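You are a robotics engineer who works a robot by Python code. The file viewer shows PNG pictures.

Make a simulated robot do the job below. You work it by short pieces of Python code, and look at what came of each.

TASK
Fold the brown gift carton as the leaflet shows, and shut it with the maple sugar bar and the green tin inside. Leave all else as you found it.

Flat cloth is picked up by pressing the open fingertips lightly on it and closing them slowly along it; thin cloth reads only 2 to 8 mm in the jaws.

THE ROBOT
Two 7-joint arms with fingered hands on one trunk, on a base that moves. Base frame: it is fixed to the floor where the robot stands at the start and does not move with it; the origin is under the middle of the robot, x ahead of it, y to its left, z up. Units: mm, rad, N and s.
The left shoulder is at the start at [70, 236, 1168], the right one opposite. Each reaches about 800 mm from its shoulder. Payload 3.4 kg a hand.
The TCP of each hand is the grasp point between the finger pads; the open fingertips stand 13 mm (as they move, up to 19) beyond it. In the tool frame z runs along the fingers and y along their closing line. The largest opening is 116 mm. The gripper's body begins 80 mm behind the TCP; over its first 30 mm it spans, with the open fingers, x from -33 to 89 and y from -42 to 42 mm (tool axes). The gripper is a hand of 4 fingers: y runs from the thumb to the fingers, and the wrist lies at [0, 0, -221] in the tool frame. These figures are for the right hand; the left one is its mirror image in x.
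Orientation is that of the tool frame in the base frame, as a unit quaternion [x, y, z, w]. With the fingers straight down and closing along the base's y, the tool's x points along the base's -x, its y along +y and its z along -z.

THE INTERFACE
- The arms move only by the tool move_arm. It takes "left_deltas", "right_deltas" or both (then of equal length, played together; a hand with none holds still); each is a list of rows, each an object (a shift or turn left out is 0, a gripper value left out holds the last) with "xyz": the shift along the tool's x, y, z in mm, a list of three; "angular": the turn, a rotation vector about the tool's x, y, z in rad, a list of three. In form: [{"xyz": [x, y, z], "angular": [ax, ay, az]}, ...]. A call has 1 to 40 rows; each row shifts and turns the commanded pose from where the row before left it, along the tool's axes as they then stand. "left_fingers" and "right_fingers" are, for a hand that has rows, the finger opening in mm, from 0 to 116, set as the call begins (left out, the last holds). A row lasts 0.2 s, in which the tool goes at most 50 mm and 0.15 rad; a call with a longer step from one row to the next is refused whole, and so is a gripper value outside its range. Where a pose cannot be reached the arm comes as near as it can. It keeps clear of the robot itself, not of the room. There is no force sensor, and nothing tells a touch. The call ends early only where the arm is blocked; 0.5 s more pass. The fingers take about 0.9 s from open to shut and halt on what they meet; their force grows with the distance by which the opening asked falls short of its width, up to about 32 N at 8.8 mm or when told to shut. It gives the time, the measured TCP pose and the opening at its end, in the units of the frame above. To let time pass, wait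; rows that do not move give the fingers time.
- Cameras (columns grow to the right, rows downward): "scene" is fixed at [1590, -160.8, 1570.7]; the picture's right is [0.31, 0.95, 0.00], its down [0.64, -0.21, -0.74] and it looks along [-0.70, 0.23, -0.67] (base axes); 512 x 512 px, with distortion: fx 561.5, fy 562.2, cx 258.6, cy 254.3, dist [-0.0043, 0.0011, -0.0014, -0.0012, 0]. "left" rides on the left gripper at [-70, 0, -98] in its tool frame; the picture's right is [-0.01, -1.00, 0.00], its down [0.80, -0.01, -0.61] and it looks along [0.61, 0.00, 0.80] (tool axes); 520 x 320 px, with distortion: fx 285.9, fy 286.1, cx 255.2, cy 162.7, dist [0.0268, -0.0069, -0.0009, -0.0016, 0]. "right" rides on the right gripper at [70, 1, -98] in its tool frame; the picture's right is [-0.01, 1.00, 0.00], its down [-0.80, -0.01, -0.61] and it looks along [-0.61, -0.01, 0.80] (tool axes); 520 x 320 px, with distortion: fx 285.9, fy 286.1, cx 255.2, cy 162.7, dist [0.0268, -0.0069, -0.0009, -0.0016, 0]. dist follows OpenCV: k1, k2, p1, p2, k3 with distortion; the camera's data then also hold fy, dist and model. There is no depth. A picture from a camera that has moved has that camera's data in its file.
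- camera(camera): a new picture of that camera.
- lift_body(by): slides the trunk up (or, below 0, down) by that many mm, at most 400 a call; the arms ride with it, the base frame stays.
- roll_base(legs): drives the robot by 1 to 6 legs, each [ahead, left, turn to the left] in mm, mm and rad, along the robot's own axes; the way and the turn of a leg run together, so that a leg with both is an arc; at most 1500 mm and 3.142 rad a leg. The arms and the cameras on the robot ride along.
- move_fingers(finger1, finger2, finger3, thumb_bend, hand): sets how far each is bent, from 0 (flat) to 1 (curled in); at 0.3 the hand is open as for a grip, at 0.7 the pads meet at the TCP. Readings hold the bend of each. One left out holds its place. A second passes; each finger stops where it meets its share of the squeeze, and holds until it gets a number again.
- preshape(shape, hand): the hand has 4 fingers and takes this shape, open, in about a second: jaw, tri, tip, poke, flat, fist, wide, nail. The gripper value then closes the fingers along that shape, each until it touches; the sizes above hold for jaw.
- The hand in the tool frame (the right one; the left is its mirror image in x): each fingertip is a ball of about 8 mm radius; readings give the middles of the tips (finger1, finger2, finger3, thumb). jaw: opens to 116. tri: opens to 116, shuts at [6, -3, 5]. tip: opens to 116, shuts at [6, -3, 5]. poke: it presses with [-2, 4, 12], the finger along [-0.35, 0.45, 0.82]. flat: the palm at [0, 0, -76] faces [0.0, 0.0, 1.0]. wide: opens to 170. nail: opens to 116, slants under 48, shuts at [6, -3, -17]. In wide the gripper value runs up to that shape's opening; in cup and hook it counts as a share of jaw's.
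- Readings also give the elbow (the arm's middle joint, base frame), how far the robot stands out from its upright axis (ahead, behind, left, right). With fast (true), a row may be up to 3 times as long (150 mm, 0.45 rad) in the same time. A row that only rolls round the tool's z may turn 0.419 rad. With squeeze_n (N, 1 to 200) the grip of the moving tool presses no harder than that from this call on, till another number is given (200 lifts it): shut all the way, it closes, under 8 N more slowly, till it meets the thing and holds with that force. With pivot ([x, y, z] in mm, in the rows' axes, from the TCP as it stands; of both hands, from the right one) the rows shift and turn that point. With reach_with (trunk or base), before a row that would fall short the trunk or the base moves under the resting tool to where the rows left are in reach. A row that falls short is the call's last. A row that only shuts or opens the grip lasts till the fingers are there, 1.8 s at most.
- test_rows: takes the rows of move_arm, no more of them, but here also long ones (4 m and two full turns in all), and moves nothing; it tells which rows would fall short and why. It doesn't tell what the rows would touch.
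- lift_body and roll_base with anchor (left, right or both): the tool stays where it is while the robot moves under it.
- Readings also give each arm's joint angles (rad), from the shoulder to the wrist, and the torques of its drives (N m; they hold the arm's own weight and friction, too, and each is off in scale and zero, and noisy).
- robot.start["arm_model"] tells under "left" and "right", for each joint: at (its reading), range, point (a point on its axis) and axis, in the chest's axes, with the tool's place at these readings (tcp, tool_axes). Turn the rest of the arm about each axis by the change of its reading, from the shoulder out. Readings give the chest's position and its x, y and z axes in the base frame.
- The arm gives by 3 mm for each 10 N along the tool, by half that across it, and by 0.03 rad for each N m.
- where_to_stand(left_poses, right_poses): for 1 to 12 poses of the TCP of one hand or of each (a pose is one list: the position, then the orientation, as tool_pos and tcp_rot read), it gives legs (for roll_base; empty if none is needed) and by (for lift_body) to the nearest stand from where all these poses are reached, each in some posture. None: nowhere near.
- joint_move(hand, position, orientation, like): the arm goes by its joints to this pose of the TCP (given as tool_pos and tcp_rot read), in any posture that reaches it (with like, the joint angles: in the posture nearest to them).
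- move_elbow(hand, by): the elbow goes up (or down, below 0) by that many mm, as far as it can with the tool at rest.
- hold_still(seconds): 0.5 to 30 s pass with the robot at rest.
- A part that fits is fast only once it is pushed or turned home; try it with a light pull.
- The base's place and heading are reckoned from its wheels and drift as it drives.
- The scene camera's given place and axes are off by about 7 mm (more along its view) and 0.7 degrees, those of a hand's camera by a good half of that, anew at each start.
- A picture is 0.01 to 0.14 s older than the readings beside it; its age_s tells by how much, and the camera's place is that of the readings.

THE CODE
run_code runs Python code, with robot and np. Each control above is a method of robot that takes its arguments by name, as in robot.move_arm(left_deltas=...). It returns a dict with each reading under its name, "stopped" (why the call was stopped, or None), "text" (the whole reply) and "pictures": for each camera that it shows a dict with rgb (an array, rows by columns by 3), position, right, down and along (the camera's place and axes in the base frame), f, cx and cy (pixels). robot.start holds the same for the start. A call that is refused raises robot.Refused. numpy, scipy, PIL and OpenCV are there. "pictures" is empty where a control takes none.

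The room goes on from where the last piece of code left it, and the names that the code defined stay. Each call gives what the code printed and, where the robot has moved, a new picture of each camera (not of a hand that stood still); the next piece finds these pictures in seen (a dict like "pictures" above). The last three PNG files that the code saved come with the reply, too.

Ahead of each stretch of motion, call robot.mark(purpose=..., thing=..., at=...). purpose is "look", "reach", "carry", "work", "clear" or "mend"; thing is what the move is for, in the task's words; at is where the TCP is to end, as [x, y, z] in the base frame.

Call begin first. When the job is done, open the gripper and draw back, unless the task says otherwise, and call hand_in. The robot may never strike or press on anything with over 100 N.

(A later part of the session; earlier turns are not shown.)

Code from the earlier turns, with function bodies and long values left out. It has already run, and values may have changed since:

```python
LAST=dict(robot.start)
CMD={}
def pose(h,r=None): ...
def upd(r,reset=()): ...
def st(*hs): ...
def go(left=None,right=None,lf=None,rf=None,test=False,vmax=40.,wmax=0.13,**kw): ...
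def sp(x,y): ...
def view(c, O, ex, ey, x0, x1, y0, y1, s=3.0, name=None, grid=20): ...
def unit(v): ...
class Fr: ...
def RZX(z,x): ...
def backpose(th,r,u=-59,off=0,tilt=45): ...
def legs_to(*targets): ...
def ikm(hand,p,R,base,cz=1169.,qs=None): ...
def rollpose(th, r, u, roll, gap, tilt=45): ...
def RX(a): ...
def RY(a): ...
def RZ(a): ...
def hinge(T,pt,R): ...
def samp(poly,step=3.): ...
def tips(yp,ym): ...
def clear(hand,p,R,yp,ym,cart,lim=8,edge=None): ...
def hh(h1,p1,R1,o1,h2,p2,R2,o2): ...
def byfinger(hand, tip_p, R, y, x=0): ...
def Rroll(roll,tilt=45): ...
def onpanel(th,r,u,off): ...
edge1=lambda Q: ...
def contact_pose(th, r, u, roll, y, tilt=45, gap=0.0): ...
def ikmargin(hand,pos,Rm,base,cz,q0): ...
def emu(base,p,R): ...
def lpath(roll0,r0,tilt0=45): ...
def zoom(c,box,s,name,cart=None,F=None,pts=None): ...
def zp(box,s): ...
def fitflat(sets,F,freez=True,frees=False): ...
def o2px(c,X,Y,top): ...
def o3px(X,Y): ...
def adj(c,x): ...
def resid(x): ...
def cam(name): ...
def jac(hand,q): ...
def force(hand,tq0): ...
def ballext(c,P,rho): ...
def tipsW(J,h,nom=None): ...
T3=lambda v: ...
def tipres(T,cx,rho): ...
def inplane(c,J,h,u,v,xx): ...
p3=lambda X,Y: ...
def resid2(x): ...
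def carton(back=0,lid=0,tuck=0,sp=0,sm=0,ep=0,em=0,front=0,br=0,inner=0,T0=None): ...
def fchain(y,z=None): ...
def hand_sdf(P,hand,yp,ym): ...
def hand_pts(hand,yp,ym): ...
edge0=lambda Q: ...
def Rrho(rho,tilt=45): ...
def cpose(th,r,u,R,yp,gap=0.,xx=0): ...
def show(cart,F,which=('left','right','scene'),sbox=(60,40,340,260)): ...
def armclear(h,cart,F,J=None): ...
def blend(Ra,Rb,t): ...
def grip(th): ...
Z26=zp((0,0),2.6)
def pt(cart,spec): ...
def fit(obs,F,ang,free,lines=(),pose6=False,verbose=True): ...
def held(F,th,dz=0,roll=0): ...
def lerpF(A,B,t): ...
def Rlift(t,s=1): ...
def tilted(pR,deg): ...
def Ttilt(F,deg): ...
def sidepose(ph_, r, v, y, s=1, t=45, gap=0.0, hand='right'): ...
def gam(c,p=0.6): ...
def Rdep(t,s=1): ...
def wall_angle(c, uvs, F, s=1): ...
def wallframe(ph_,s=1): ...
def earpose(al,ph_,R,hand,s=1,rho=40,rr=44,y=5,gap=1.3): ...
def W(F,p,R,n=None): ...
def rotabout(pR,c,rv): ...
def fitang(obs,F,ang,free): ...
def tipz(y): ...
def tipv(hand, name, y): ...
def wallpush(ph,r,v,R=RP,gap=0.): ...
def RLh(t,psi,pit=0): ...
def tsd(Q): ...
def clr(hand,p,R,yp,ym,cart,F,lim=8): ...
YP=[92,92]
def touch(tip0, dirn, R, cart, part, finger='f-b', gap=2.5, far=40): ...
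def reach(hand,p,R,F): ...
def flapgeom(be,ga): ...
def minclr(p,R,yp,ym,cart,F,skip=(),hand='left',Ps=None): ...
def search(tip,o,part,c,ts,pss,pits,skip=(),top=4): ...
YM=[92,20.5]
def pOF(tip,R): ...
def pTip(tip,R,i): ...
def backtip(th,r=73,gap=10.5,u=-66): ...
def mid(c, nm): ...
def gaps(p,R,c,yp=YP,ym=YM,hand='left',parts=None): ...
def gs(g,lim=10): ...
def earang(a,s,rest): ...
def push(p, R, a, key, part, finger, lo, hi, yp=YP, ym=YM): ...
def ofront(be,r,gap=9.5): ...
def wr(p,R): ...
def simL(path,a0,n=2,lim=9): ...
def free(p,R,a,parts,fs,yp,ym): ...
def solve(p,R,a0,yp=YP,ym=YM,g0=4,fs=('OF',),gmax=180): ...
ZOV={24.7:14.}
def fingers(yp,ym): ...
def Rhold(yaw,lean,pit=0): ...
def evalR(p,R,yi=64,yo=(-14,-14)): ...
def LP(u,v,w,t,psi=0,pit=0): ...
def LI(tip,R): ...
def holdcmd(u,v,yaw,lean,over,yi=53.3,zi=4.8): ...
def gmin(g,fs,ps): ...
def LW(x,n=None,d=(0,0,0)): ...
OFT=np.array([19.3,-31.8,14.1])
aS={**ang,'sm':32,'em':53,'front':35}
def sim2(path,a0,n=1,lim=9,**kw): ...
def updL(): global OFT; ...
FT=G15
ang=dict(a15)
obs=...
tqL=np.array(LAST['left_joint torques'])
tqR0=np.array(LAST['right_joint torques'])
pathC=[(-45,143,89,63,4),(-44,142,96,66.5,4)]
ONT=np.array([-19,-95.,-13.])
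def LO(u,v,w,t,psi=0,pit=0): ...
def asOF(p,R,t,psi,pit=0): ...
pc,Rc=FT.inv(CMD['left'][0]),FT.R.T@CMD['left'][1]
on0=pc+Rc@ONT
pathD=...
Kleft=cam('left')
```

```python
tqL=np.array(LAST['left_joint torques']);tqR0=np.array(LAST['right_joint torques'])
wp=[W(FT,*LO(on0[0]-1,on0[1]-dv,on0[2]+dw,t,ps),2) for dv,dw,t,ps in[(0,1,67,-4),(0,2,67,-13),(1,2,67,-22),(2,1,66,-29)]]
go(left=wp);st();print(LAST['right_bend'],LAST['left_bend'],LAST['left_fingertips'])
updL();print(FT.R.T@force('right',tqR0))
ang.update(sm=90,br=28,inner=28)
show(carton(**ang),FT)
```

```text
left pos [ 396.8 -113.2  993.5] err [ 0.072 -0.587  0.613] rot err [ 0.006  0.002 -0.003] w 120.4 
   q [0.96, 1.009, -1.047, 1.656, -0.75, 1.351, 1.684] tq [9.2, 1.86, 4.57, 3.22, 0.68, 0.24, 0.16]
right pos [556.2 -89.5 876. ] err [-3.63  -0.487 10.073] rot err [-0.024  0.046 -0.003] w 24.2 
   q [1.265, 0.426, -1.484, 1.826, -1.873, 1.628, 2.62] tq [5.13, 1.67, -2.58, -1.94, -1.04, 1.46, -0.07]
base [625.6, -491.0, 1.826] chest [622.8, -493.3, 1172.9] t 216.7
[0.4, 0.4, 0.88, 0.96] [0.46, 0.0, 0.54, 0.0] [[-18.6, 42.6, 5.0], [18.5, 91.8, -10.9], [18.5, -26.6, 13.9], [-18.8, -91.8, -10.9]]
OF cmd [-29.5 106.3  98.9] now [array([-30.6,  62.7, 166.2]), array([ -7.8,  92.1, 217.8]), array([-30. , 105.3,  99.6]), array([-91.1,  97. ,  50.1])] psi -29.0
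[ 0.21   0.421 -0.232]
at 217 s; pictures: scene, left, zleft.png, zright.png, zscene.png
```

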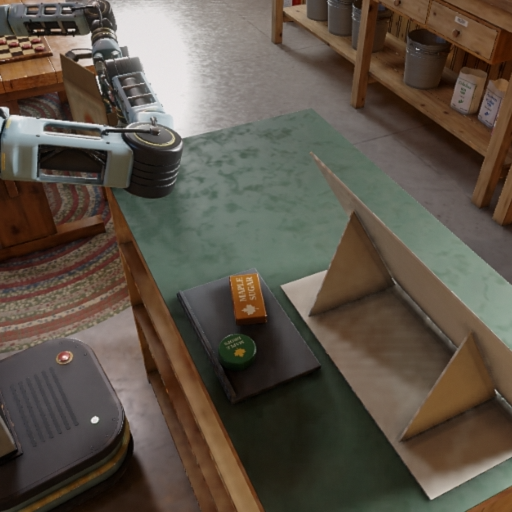

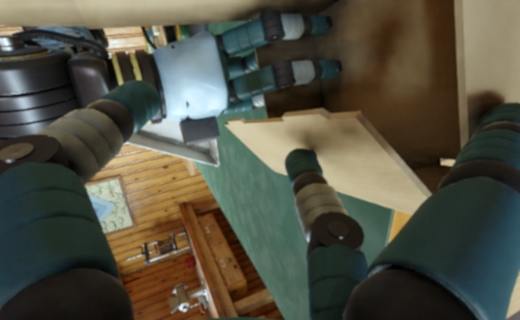

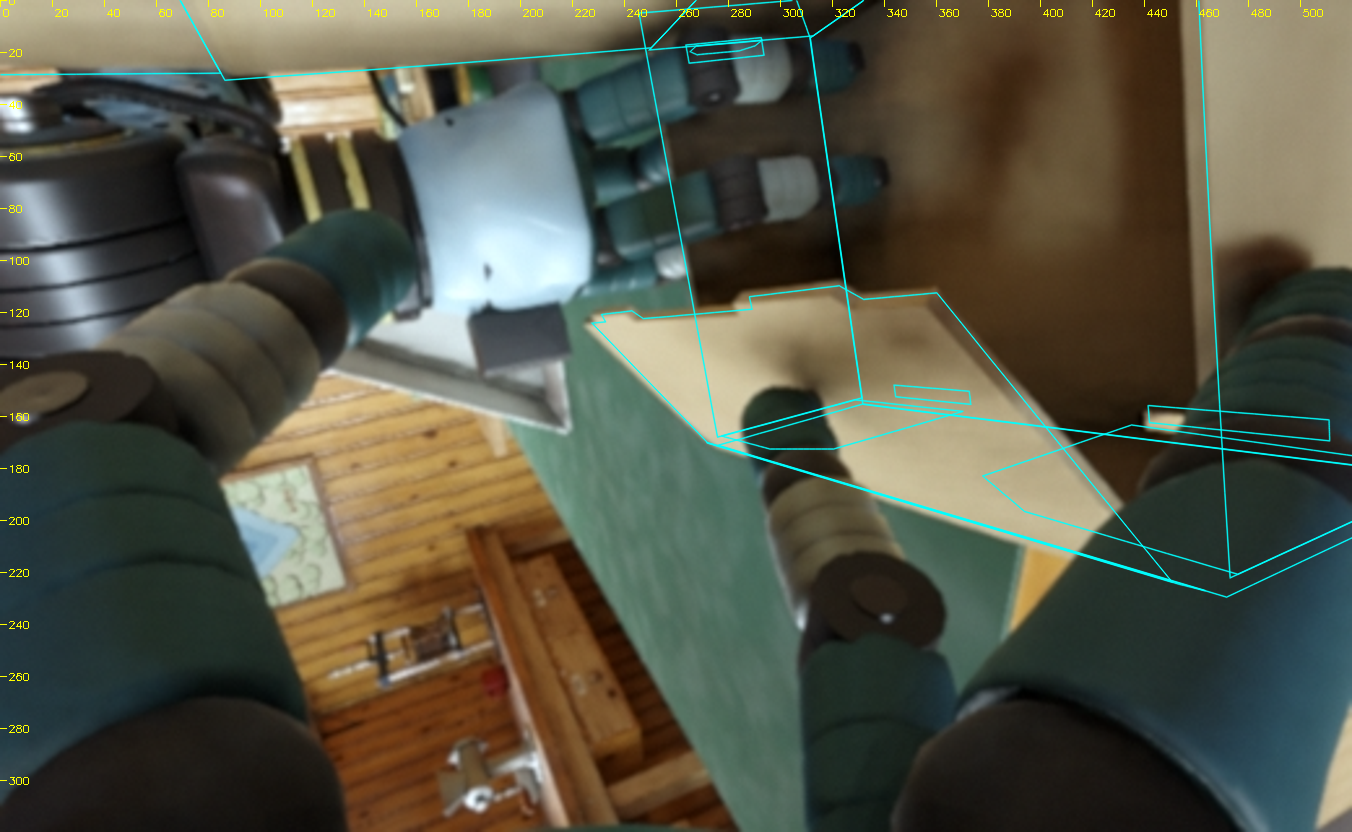

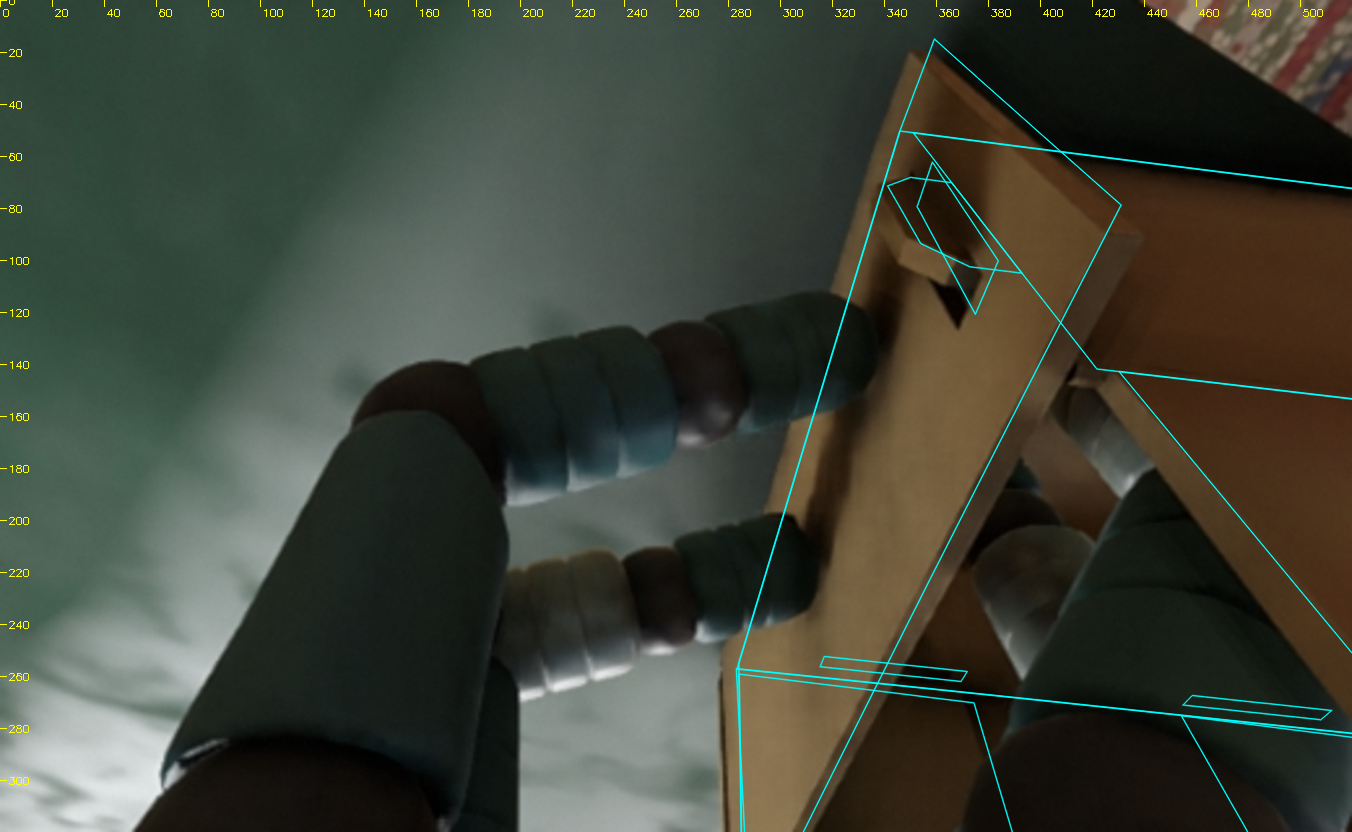

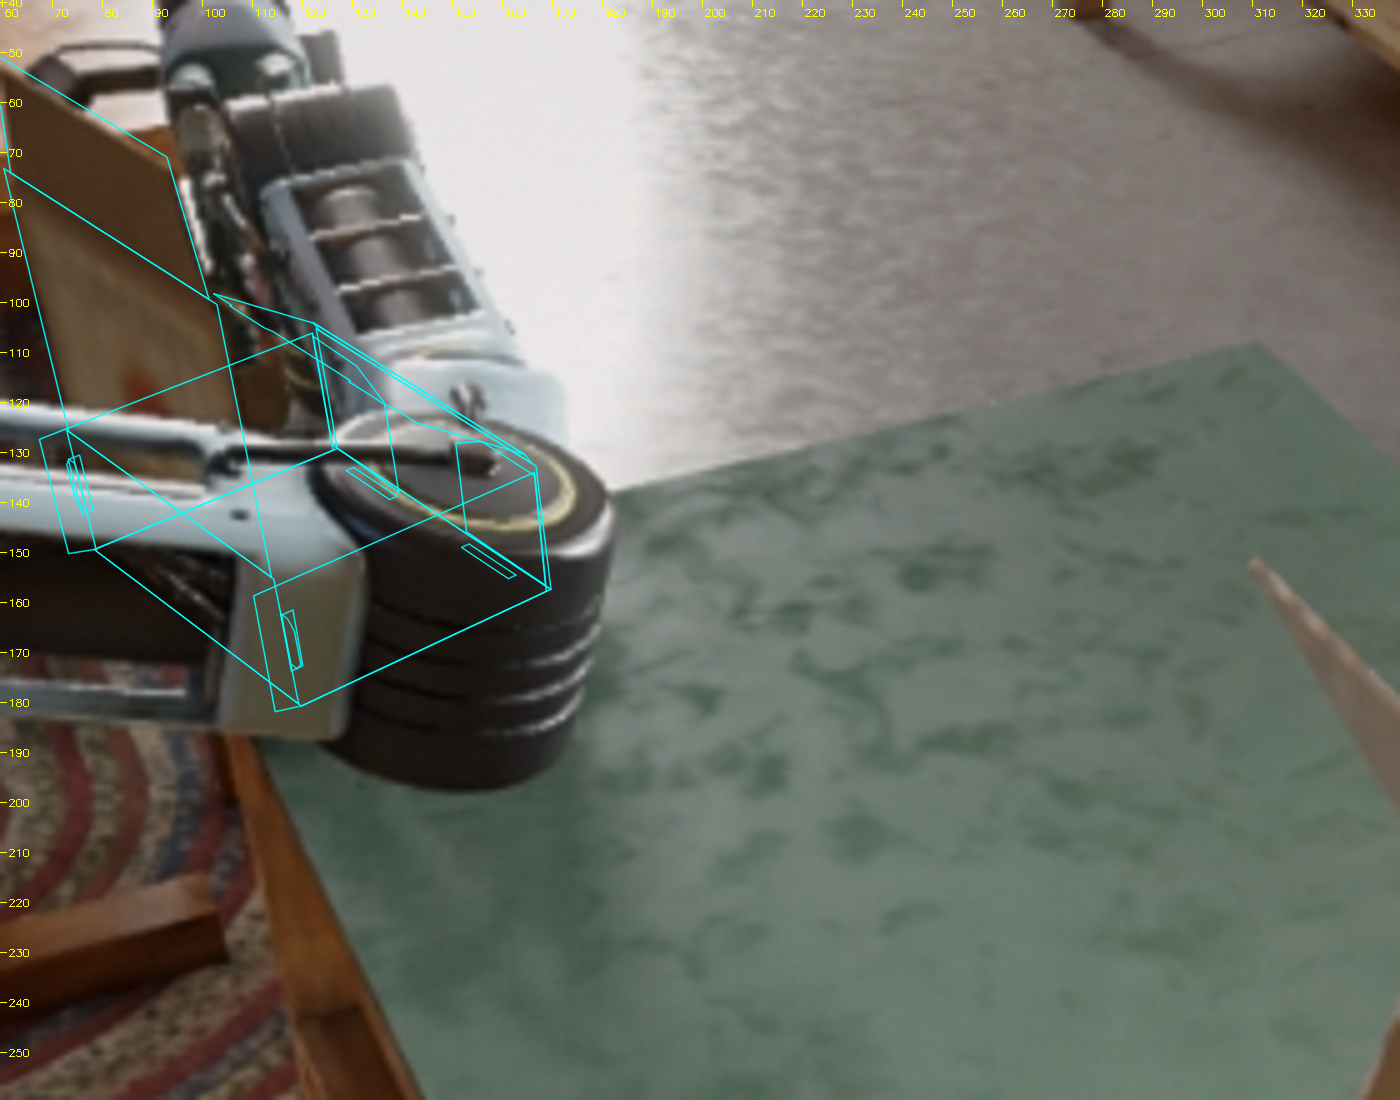

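```python
YM[0]=92.;ZOV[92.]=-11.;ang.update(sm=90,sp=90,em=91,ep=91,front=90)
def ufor(v,w,t,ps,pit=0,gap=-1.5):
    c=carton(**ang)
    for u in np.arange(-90,10,0.5):
        p,R=LP(u,v,w,t,ps,pit)
        if gaps(p,R,c,parts=['sidem'])[('ON','sidem')]<gap: return u
def solve2(p,R,rest):
    best=None
    for be in range(90,69,-2):
        a={**ang,'front':be,'br':90,'inner':90}
        g=gaps(p,R,carton(**a),parts=['front'])
        if be<90 and min(g[(f,'front')] for f in('OF','IF'))<-1: break
        ga=180
        while ga>rest:
            a['br']=a['inner']=(ga-3)/2;g=gaps(p,R,carton(**a),parts=['inner'])
            if min(g[(f,'inner')] for f in('OF','IN','IF'))<-1 and ga<172: break
            ga-=3
        E=(be-45)**2+0.5*(ga-rest)**2
        if best is None or E<best[0]: best=(E,be,ga)
    return {**ang,'front':best[1],'br':best[2]/2,'inner':best[2]/2}
INT=np.array([-19,YP[0],ZOV[YP[0]]])
def sim3(path,rest=27,lim=8):
    for x in path:
        p,R=LP(*x);a=solve2(p,R,rest);c=carton(**a)
        print(np.round(x),'be %d ga %d'%(a['front'],a['br']*2),'IN',(p+R@INT).round(),'ON',(p+R@[-19,-92,-11]).round(),'tip',c['inner'][4][1:].round(),gs(gaps(p,R,c),lim))
pathE=[(ufor(v,w,t,ps),v,w,t,ps) for v,w,t,ps in[(106,99,66,-29),(120,92,62,-15),(132,83,57,-4),(140,73,51,4),(143,62,44,7),(143,56,35,7),(143,52,25,5),(143,48,15,2),(143,43,6,0)]]
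sim3(pathE)
```

```text
[-31. 106.  99.  66. -29.] be 78 ga 72 IN [-32.  63. 166.] ON [-93.  97.  49.] tip [90. 99.] ON/sidem -2 OF/inner -1
[-32. 120.  92.  62. -15.] be 82 ga 63 IN [-18.  77. 157.] ON [-93.  97.  46.] tip [ 89. 104.] ON/sidem -2 OF/inner -1
[-34. 132.  83.  57.  -4.] be 88 ga 45 IN [ -6.  92. 146.] ON [-93.  98.  42.] tip [ 91. 115.] ON/sidem -2 OF/bridge 6 OF/inner -1
[-35. 140.  73.  51.   4.] be 90 ga 27 IN [  4. 104. 132.] ON [-93.  98.  38.] tip [104. 125.] ON/sidem -2 OF/front 3 OF/bridge -0 IN/inner 1 OF/inner -0
[-34. 143.  62.  44.   7.] be 90 ga 36 IN [ 14. 110. 116.] ON [-93.  97.  34.] tip [ 95. 120.] ON/sidem -2 OF/earm 6 OF/front -0 OF/bridge -0 IN/inner 2 ON/inner 3 OF/inner 0
[-32. 143.  56.  35.   7.] be 90 ga 42 IN [ 23. 111. 103.] ON [-95.  97.  39.] tip [ 90. 116.] ON/sidem -2 OF/earm 4 OF/front -1 OF/bridge -1 IN/inner -1 ON/inner -4 OF/inner -0
[-32. 143.  52.  25.   5.] be 90 ga 63 IN [ 31. 110.  89.] ON [-98.  99.  47.] tip [75. 97.] ON/sidem -2 OF/earm 3 OF/front -1 OF/bridge -1 IN/inner 0 ON/inner -2 OF/inner 2
[-29. 143.  48.  15.   2.] be 90 ga 93 IN [ 37. 107.  75.] ON [-97. 102.  55.] tip [67. 64.] ON/sidem -2 OF/earm 4 OF/front -1 OF/bridge -0 IN/inner -1 ON/inner 2 OF/inner 4
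[-28. 143.  43.   6.   0.] be 90 ga 126 IN [ 40. 105.  59.] ON [-95. 105.  61.] tip [78. 29.] ON/sidem -2 OF/earm 3 OF/front -1 OF/bridge -0 IN/inner -1 OF/inner 6
at 217 s; pictures: none, as the robot has not moved
```

```python
def mk(L): return [(ufor(v,w,t,ps,pit,gp),v,w,t,ps,pit) for v,w,t,ps,pit,gp in L]
pathE=mk([(140,73,52,4,0,-1.5),(143,62,47,5,0,-1),(143,53,43,2,0,-1),(143,46,38,-3,0,-.5),(143,42,31,-6,0,0),(143,40,23,-7,0,0),(143,39,14,-5,0,0),(143,37,5,-1,0,0),(143,33,-3,3,0,1)])
sim3(pathE)
```

```text
[-36. 140.  73.  52.   4.   0.] be 90 ga 27 IN [  3. 104. 133.] ON [-93.  98.  37.] tip [104. 125.] ON/sidem -2 OF/front 3 OF/bridge -0 IN/inner 2 OF/inner -0
[-34. 143.  62.  47.   5.   0.] be 90 ga 36 IN [ 10. 108. 119.] ON [-93.  99.  31.] tip [ 95. 120.] ON/sidem -1 OF/earm 5 OF/front -0 OF/bridge -0 IN/inner 2 ON/inner 8 OF/inner 0
[-30. 143.  53.  43.   2.   0.] be 90 ga 45 IN [ 16. 106. 107.] ON [-93. 103.  27.] tip [ 87. 113.] ON/sidem -1 OF/earm 3 OF/front -1 OF/bridge -1 IN/inner 0 ON/inner 3 OF/inner 1
[-27. 143.  46.  38.  -3.   0.] be 90 ga 60 IN [ 20. 102.  96.] ON [-96. 108.  25.] tip [ 76. 100.] ON/sidem -1 OF/earm 4 OF/front 0 OF/bridge 0 IN/inner 1 ON/inner 2 OF/inner 3
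[-28. 143.  42.  31.  -6.   0.] be 90 ga 75 IN [23. 99. 85.] ON [-100.  112.   30.] tip [69. 84.] ON/sidem -0 OF/earm 4 OF/front 1 OF/bridge 1 IN/inner -0 ON/inner 3 OF/inner 5
[-29. 143.  40.  23.  -7.   0.] be 90 ga 93 IN [26. 98. 75.] ON [-103.  114.   37.] tip [67. 64.] ON/sidem -0 OF/earm 4 OF/front 1 OF/bridge 1 IN/inner 0 ON/inner 3 OF/inner 6
[-30. 143.  39.  14.  -5.   0.] be 90 ga 111 IN [31. 99. 64.] ON [-103.  111.   47.] tip [70. 45.] ON/sidem -0 OF/earm 4 OF/front 0 OF/bridge 0 IN/inner -1 ON/inner 5 OF/inner 6
[-33. 143.  37.   5.  -1.   0.] be 90 ga 138 IN [ 34. 104.  52.] ON [-101.  106.   56.] tip [86. 19.] IF/sidep 6 IF/earp 7 ON/sidem -0 OF/earm 3 IF/front 3 OF/front -1 IF/bridge 2 OF/bridge -0 IN/inner 0 IF/inner 6 OF/inner 6
[-38. 143.  33.  -3.   3.   0.] be 90 ga 159 IN [ 33. 108.  38.] ON [-100.  102.   61.] tip [105.   6.] ON/sidem 1 OF/earm 2 IF/front 6 OF/front -1 IF/bridge 6 OF/bridge -1 IN/inner -0 OF/inner 6
at 217 s; pictures: none, as the robot has not moved
```

```python
pathE=mk([(120,92,62,-15,0,-1.5),(132,83,57,-3,0,-1.5),(140,73,52,6,0,-1.5),(143,62,48,7,0,-1),(143,52,45,3,0,-1)])
pathF=mk([(143,44,42,-3,0,-.5),(143,37,37,-7,0,0),(143,36,29,-8,0,0.5),(143,37,21,-7,0,0.5),(143,38,13,-4,0,0.5)])
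sim3(pathE[2:]+pathF)
r=go(left=[LW(x) for x in pathE+pathF],test=True)
if 'every row' in r['text']:
    tqL=np.array(LAST['left_joint torques']);tqR0=np.array(LAST['right_joint torques'])
    robot.mark(purpose='work',thing='inner panel of the gift carton',at=[float(x) for x in LW(pathE[-1])[0]])
    go(left=[LW(x,n) for x,n in zip(pathE,(2,2,2,1,2))]);st();print(LAST['right_bend'],LAST['left_bend'],LAST['left_fingertips'])
    print([FT.inv(x).round(1) for x in tipsW(LAST,'left')],FT.R.T@force('right',tqR0))
    ang.update(br=22,inner=22)
    show(carton(**ang),FT,('left','right'))
```

```text
[-37. 140.  73.  52.   6.   0.] be 90 ga 27 IN [  2. 106. 133.] ON [-93.  96.  37.] tip [104. 125.] ON/sidem -2 OF/front 3 OF/bridge -0 IN/inner 2 OF/inner -0
[-36. 143.  62.  48.   7.   0.] be 90 ga 33 IN [  8. 110. 119.] ON [-93.  97.  30.] tip [ 98. 122.] ON/sidem -1 OF/earm 4 OF/front -0 OF/bridge -0 IN/inner 1 OF/inner -0
[-32. 143.  52.  45.   3.   0.] be 90 ga 45 IN [ 13. 107. 107.] ON [-93. 102.  23.] tip [ 87. 113.] ON/sidem -1 OF/earm 2 OF/front -2 OF/bridge -1 IN/inner 1 ON/inner 5 OF/inner -0
[-26. 143.  44.  42.  -3.   0.] be 90 ga 57 IN [ 17. 102.  97.] ON [-94. 108.  19.] tip [ 78. 103.] ON/sidem -1 OF/earm 3 OF/front 0 OF/bridge 0 IN/inner -0 ON/inner 2 OF/inner 3
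[-26. 143.  37.  37.  -7.   0.] be 88 ga 78 IN [19. 99. 86.] ON [-97. 113.  18.] tip [71. 83.] ON/sidem -0 OF/earm 4 OF/front -1 OF/bridge 0 IN/inner 0 ON/inner 2 OF/inner 4
[-29. 143.  36.  29.  -8.   0.] be 88 ga 90 IN [21. 97. 77.] ON [-103.  115.   26.] tip [69. 70.] ON/sidem 0 OF/earm 4 OF/front -1 OF/bridge -0 IN/inner -0 ON/inner 4 OF/inner 5
[-30. 143.  37.  21.  -7.   0.] be 90 ga 102 IN [26. 98. 70.] ON [-105.  114.   37.] tip [68. 54.] ON/sidem 0 OF/earm 4 OF/front 1 OF/bridge 1 IN/inner 1 ON/inner 4 OF/inner 6
[-32. 143.  38.  13.  -4.   0.] be 90 ga 117 IN [ 31. 100.  62.] ON [-104.  110.   48.] tip [73. 38.] ON/sidem 0 OF/earm 3 OF/front -0 OF/bridge 0 IN/inner 0 ON/inner 7 OF/inner 6
16 rows: every row is in reach
left fingertips at the last pose, as now bent (base frame): [[458.0, -74.0, 926.0], [485.0, -23.0, 953.0], [384.0, -63.0, 902.0], [332.0, -123.0, 911.0]]
left pos [396.7 -76.8 954.2] err [-2.414 -2.937  9.562] rot err [ 0.025 -0.016 -0.008] w 133.6 
   q [1.054, 1.138, -1.196, 2.002, -1.337, 0.878, 2.456] tq [-0.99, 0.17, -3.83, 2.23, -0.47, 1.88, 0.52]
right pos [555.8 -90.2 876.2] err [-4.03  -1.187 10.273] rot err [-0.019  0.043 -0.002] w 23.2 
   q [1.264, 0.426, -1.484, 1.82, -1.874, 1.627, 2.618] tq [4.58, 1.56, -2.6, -0.22, -0.36, 1.3, -0.2]
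base [625.5, -491.0, 1.826] chest [623.0, -495.9, 1173.1] t 219.2
[0.4, 0.4, 0.87, 0.96] [0.38, 0.0, 0.58, 0.01] [[-19.7, 54.3, 2.9], [18.5, 91.8, -10.9], [19.5, -20.6, 14.3], [-15.0, -93.9, -13.4]]
[array([ 15.4, 104.2, 127.3]), array([ 29.5, 142.6, 164.5]), array([-29.7, 142.4,  65.7]), array([-98.6, 105.3,  31.1])] [ 1.356  2.784 -1.083]
at 219 s; pictures: scene, left, zleft.png, zright.png
```

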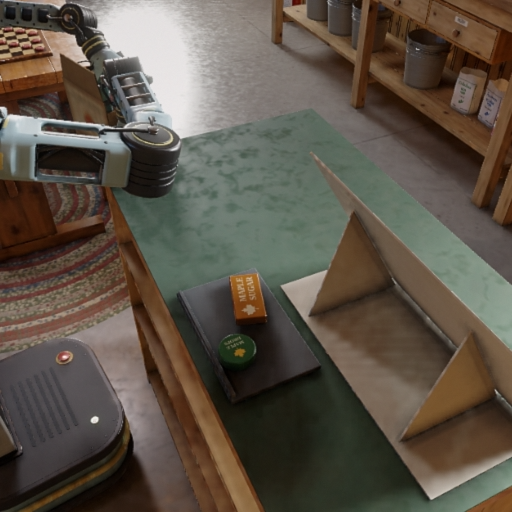

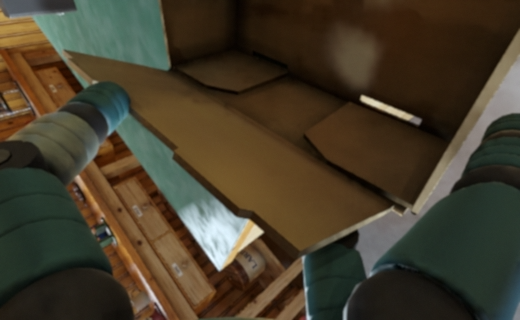

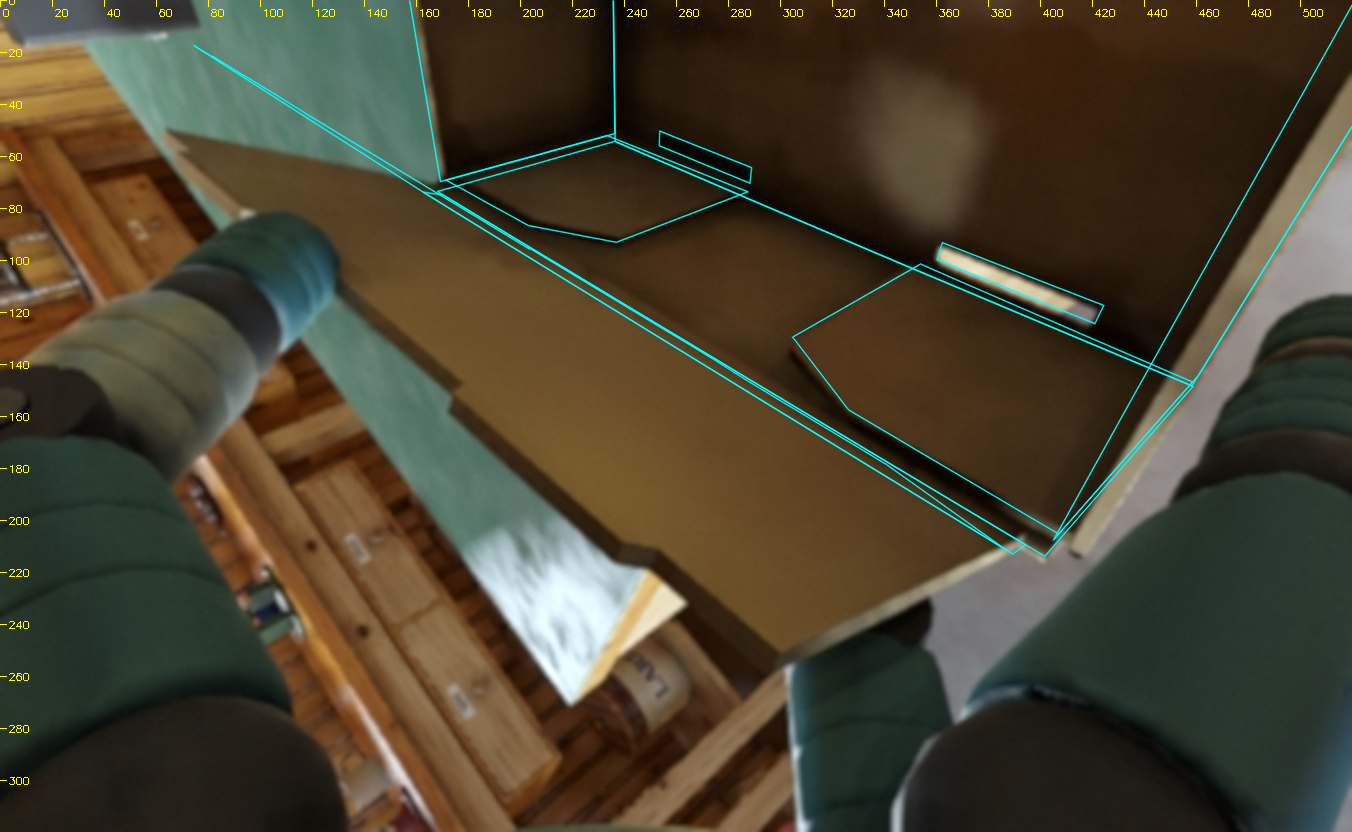

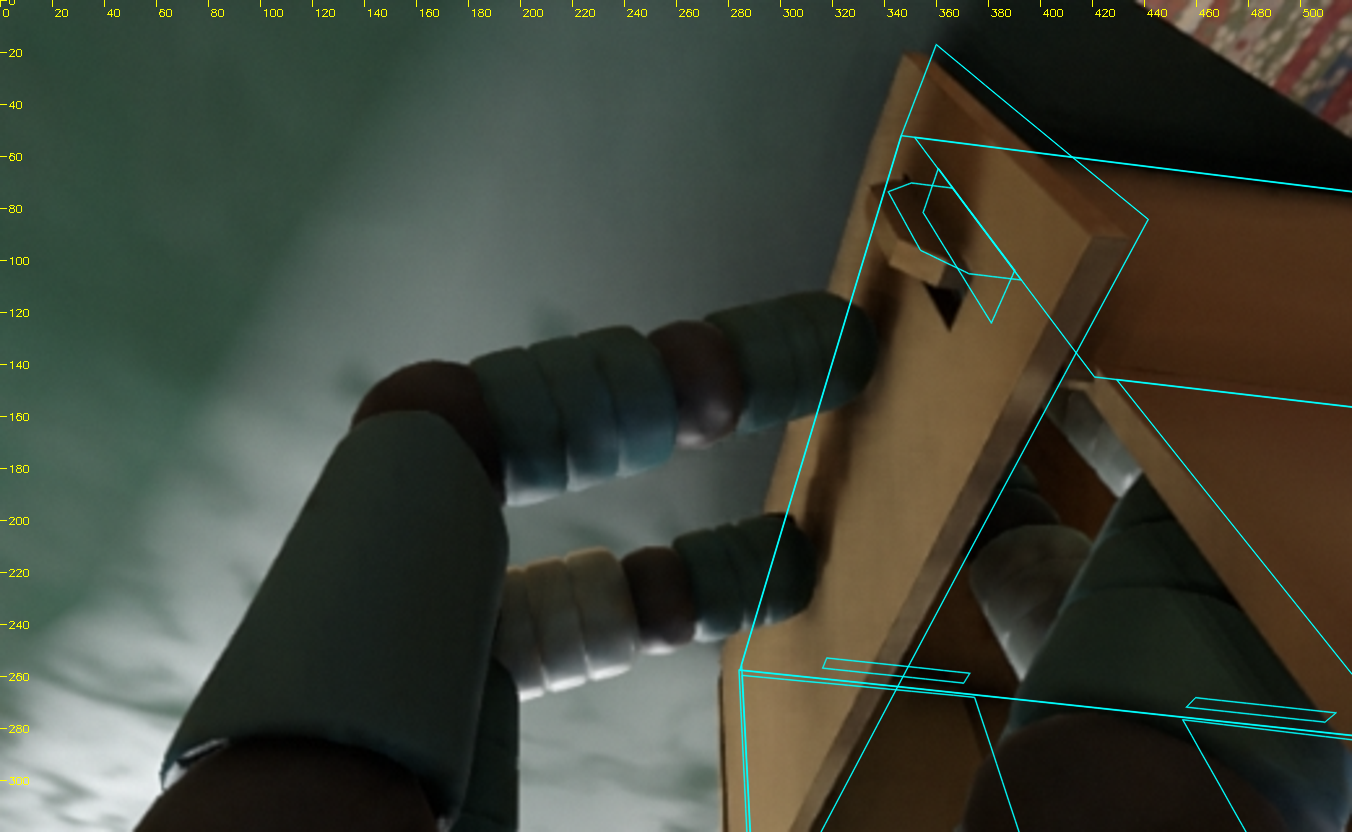

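```python
print(FT.R.T@force('left',tqL))
x=(-37,141.5,70,51,7)
robot.mark(purpose='mend',thing='inner panel of the gift carton',at=[float(x_) for x_ in LW(x)[0]])
go(left=[LW(x,2)]);st();print(LAST['right_bend'],LAST['left_bend'],LAST['left_fingertips'])
updL();print(FT.R.T@force('right',tqR0),FT.R.T@force('left',tqL))
ang.update(br=11,inner=11)
show(carton(**ang),FT,('left','right'))
```

```text
[-9.501 -1.762 24.495]
left pos [394.1 -79.7 962.8] err [ 1.019 -1.679 -0.62 ] rot err [ 0.009 -0.001 -0.006] w 119.6 
   q [1.007, 1.216, -1.171, 2.066, -1.295, 0.763, 2.466] tq [7.72, 2.15, 5.15, 3.64, 0.87, -0.16, 0.42]
right pos [556.5 -89.9 875.7] err [-3.33  -0.887  9.773] rot err [-0.024  0.046 -0.001] w 23.9 
   q [1.265, 0.426, -1.484, 1.826, -1.873, 1.628, 2.618] tq [5.26, 2.42, -2.31, -1.34, -1.21, 1.14, -0.05]
base [625.7, -490.9, 1.826] chest [623.7, -493.2, 1173.0] t 220.2
[0.4, 0.4, 0.88, 0.96] [0.46, 0.0, 0.55, 0.0] [[-19.1, 41.6, 6.3], [18.5, 91.8, -10.9], [19.1, -24.9, 14.3], [-19.0, -90.8, -10.7]]
OF cmd [-35.6 141.7  71.1] now [array([  4.4, 105.6, 127.2]), array([ 17.9, 144.7, 177.4]), array([-35.2, 139.9,  70.6]), array([-91.1,  95.3,  34.5])] psi 7.0
[ 0.541 -1.063  0.229] [-1.426 -0.448  0.264]
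at 220 s; pictures: scene, left, zleft.png, zright.png
```

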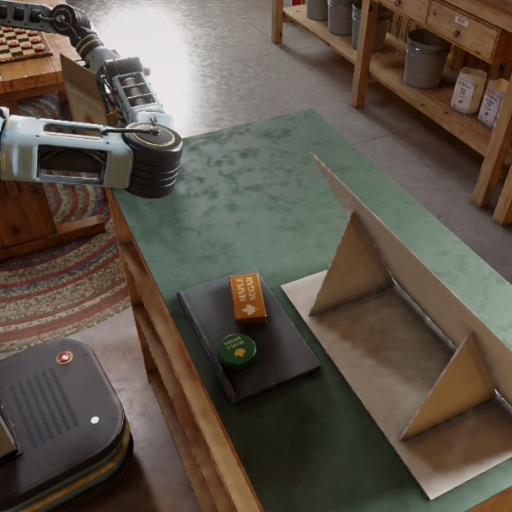

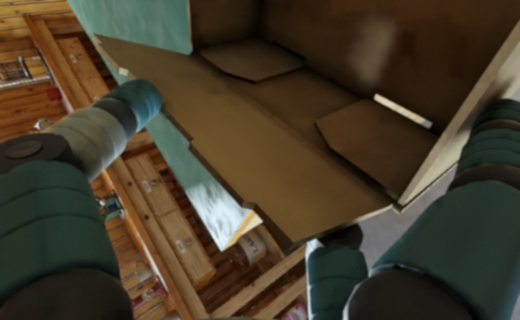

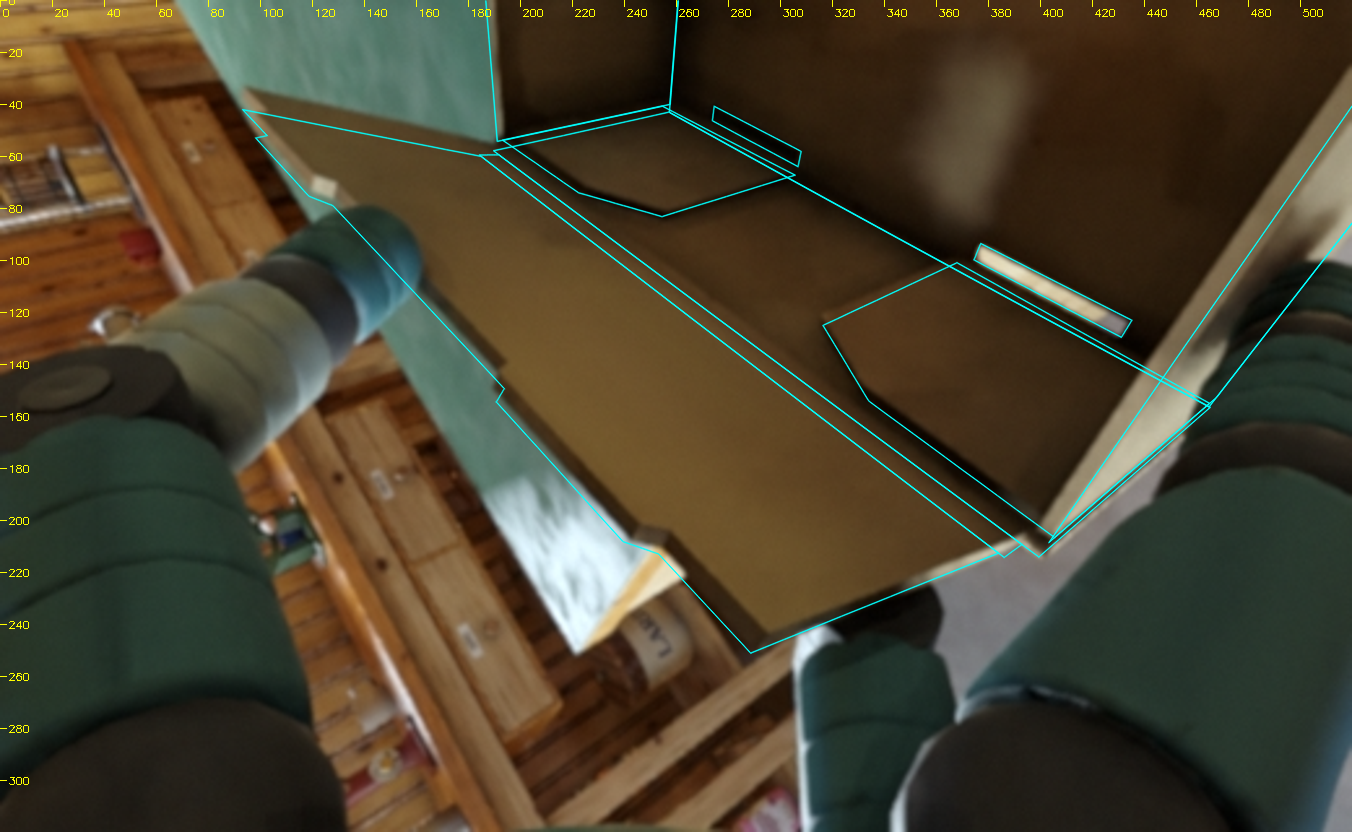

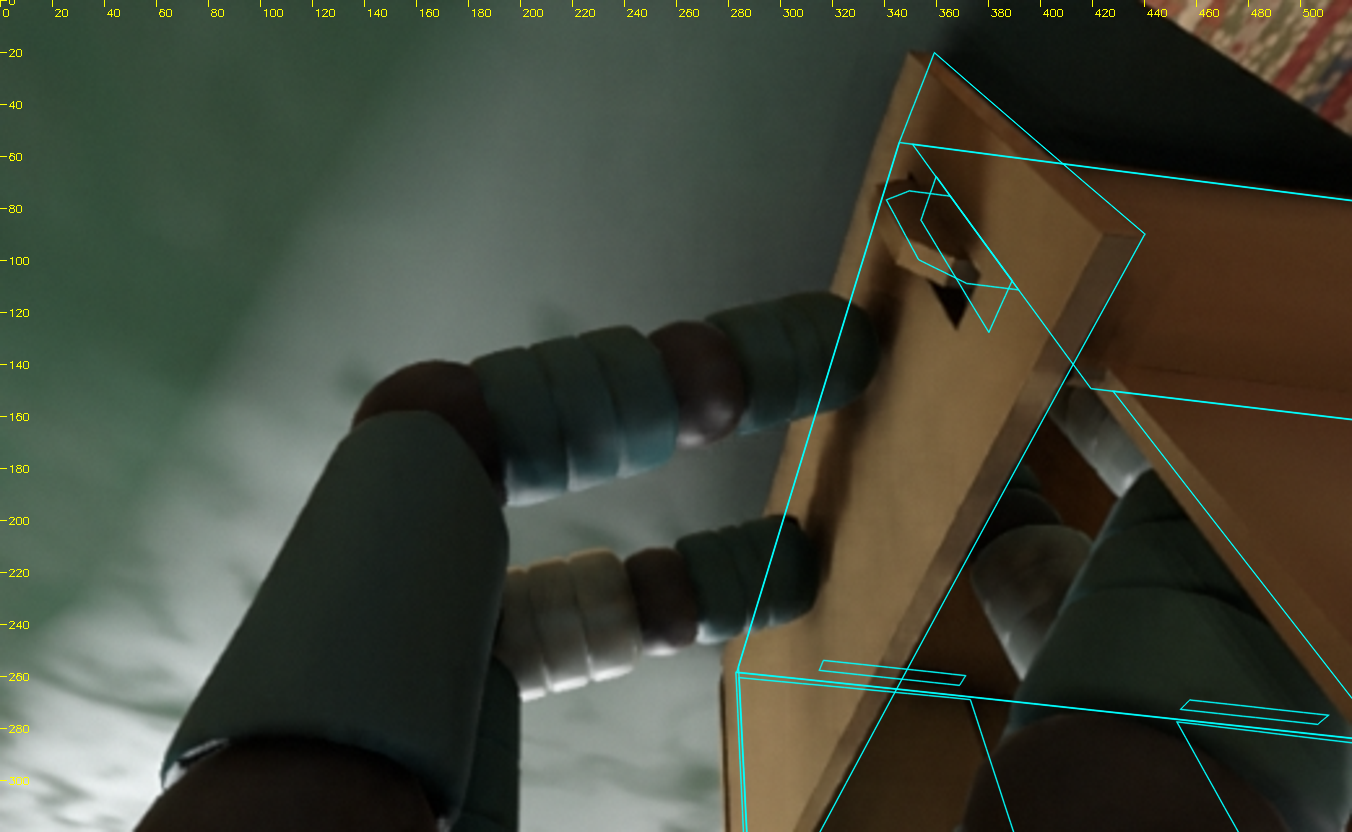

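```python
obs=[(Kleft,('sidem',3),Z26(1030,535)),(Kleft,('earm',4),Z26(952,258)),(Kleft,('earm',3),Z26(822,318)),(Kleft,('earm',2),Z26(868,400)),(Kleft,('inner',11),Z26(763,630)),(Kleft,('inner',2),Z26(247,88)),(Kleft,('inner',9),Z26(641,526)),(Kleft,('fslot-1',0,3),Z26(976,252)),(Kleft,('fslot-1',1,2),Z26(1126,328)),(Kleft,('sidep',3),Z26(505,137))]
G16,a16=fit(obs,FT,ang,['sm','em','br'])
FT=G16;ang=dict(a16);ang.update(sm=90,back=90);updL();YM[0]=92.;INT=np.array([-19,YP[0],ZOV[YP[0]]])
pathG=mk([(139,78,57,8,0,-1.5),(140,75,52,20,0,-1.5),(143,62,45,21,0,-1.5),(143,57,44,11,0,-1.5),(143,52,44,2,0,-1)])
sim3(pathG,24,14)
r=go(left=[LW(x) for x in pathG],test=True)
```

```text
O [ 471.249 -177.028  864.   ] deg 25.1 {'back': 90.0, 'lid': 0.0, 'tuck': 0.0, 'sp': 90.0, 'sm': 91.8, 'ep': 91.0, 'em': 91.0, 'front': 90.0, 'br': 14.2, 'inner': 11.0}  res [ 1.5  0.7  3.1  1.1  0.2  0.5 -1.7 -2.2  0.8  1.3 -1.4  0.1 -2.3 -2.3  0.   0.2 -0.8  1.2 -3.3  0.2]
OF cmd [-35.9 141.2  71.1] now [array([  4.5, 105.6, 127.2]), array([ 17.6, 144.8, 177.4]), array([-35.4, 139.5,  70.6]), array([-90.8,  94.3,  34.5])] psi 7.6
[-40. 139.  78.  57.   8.   0.] be 86 ga 42 IN [ -6. 105. 138.] ON [-92.  93.  36.] tip [ 98. 118.] ON/sidem -2 OF/earm 12 OF/front 6 OF/bridge 1 IN/inner 14 OF/inner -1
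[-48. 140.  75.  52.  20.   0.] be 88 ga 42 IN [ -3. 116. 132.] ON [-93.  83.  38.] tip [ 94. 117.] cam/lid 11 cam/tuck 13 ON/sidem -2 OF/earm 9 OF/front 4 OF/bridge -0 OF/inner -0
[-46. 143.  62.  45.  21.   0.] be 90 ga 75 IN [  7. 122. 115.] ON [-93.  84.  32.] tip [69. 84.] cam/lid 12 ON/sidem -2 OF/earm 3 OF/front -2 OF/bridge -2 ON/inner 7 OF/inner -1
[-36. 143.  57.  44.  11.   0.] be 90 ga 63 IN [ 13. 114. 109.] ON [-93.  93.  29.] tip [75. 97.] ON/sidem -2 OF/earm 2 OF/front -2 OF/bridge -2 ON/inner 5 OF/inner -1
[-29. 143.  52.  44.   2.   0.] be 90 ga 48 IN [ 15. 106. 104.] ON [-93. 103.  24.] tip [ 85. 111.] ON/sidem -1 OF/earm 3 OF/front -1 OF/bridge -1 IN/inner 1 ON/inner 4 OF/inner 1 body/inner 12
8 rows: every row is in reach
left fingertips at the last pose, as now bent (base frame): [[441.0, -76.0, 969.0], [445.0, -31.0, 1015.0], [386.0, -61.0, 917.0], [346.0, -124.0, 888.0]]
at 220 s; pictures: scene
```

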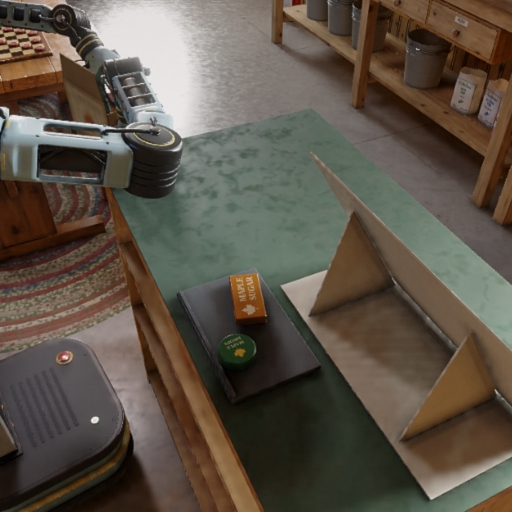

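```python
pathG=mk([(139.5,78,57,8,0,-1.5),(141.5,75,52,18,0,-1.5),(145,62,45,18,0,-1.5)])
sim3(pathG,24,6)
tqL=np.array(LAST['left_joint torques']);tqR0=np.array(LAST['right_joint torques'])
robot.mark(purpose='work',thing='inner panel of the gift carton',at=[float(x) for x in LW(pathG[-1])[0]])
go(left=[LW(x,n) for x,n in zip(pathG,(1,2,2))]);st();print(LAST['right_bend'],LAST['left_bend'],LAST['left_fingertips'])
print([FT.inv(x).round(1) for x in tipsW(LAST,'left')],FT.R.T@force('right',tqR0),FT.R.T@force('left',tqL))
ang.update(br=18,inner=18)
show(carton(**ang),FT,('left',))
```

```text
[-41. 140.  78.  57.   8.   0.] be 86 ga 42 IN [ -6. 106. 138.] ON [-93.  94.  36.] tip [ 98. 118.] ON/sidem -2 OF/bridge 1 OF/inner -1
[-46. 142.  75.  52.  18.   0.] be 86 ga 45 IN [ -1. 116. 132.] ON [-92.  86.  38.] tip [ 95. 116.] ON/sidem -2 OF/front 4 OF/bridge -1 OF/inner -1
[-42. 145.  62.  45.  18.   0.] be 90 ga 33 IN [  9. 121. 115.] ON [-93.  88.  32.] tip [ 98. 122.] ON/sidem -2 OF/earm 5 OF/front 0 OF/bridge -1 OF/inner -1
left pos [390.2 -75.1 954.2] err [ 0.347 -2.459  0.481] rot err [ 0.007  0.003 -0.008] w 114.1 
   q [1.059, 1.201, -1.218, 2.149, -1.635, 0.787, 2.909] tq [7.02, 0.5, 4.25, 3.22, 0.79, -0.54, 0.4]
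right pos [556.4 -90.  875.7] err [-3.43  -0.987  9.773] rot err [-0.024  0.046 -0.001] w 23.8 
   q [1.265, 0.426, -1.484, 1.824, -1.873, 1.628, 2.618] tq [5.13, 2.2, -2.38, -1.04, -1.01, 1.05, -0.09]
base [625.6, -491.0, 1.826] chest [623.7, -493.7, 1173.1] t 222.0
[0.4, 0.4, 0.88, 0.96] [0.49, 0.0, 0.56, 0.14] [[-18.8, 37.8, 5.8], [18.5, 91.8, -10.9], [19.0, -22.8, 14.0], [-20.3, -89.5, -10.3]]
[array([  4.9, 117.9, 112.8]), array([ 18.8, 161. , 163.1]), array([-41.8, 143.1,  64.3]), array([-91.3,  86.5,  33.9])] [ 0.588  0.663 -0.099] [-5.725 -3.161  4.283]
at 222 s; pictures: scene, left, zleft.png
```

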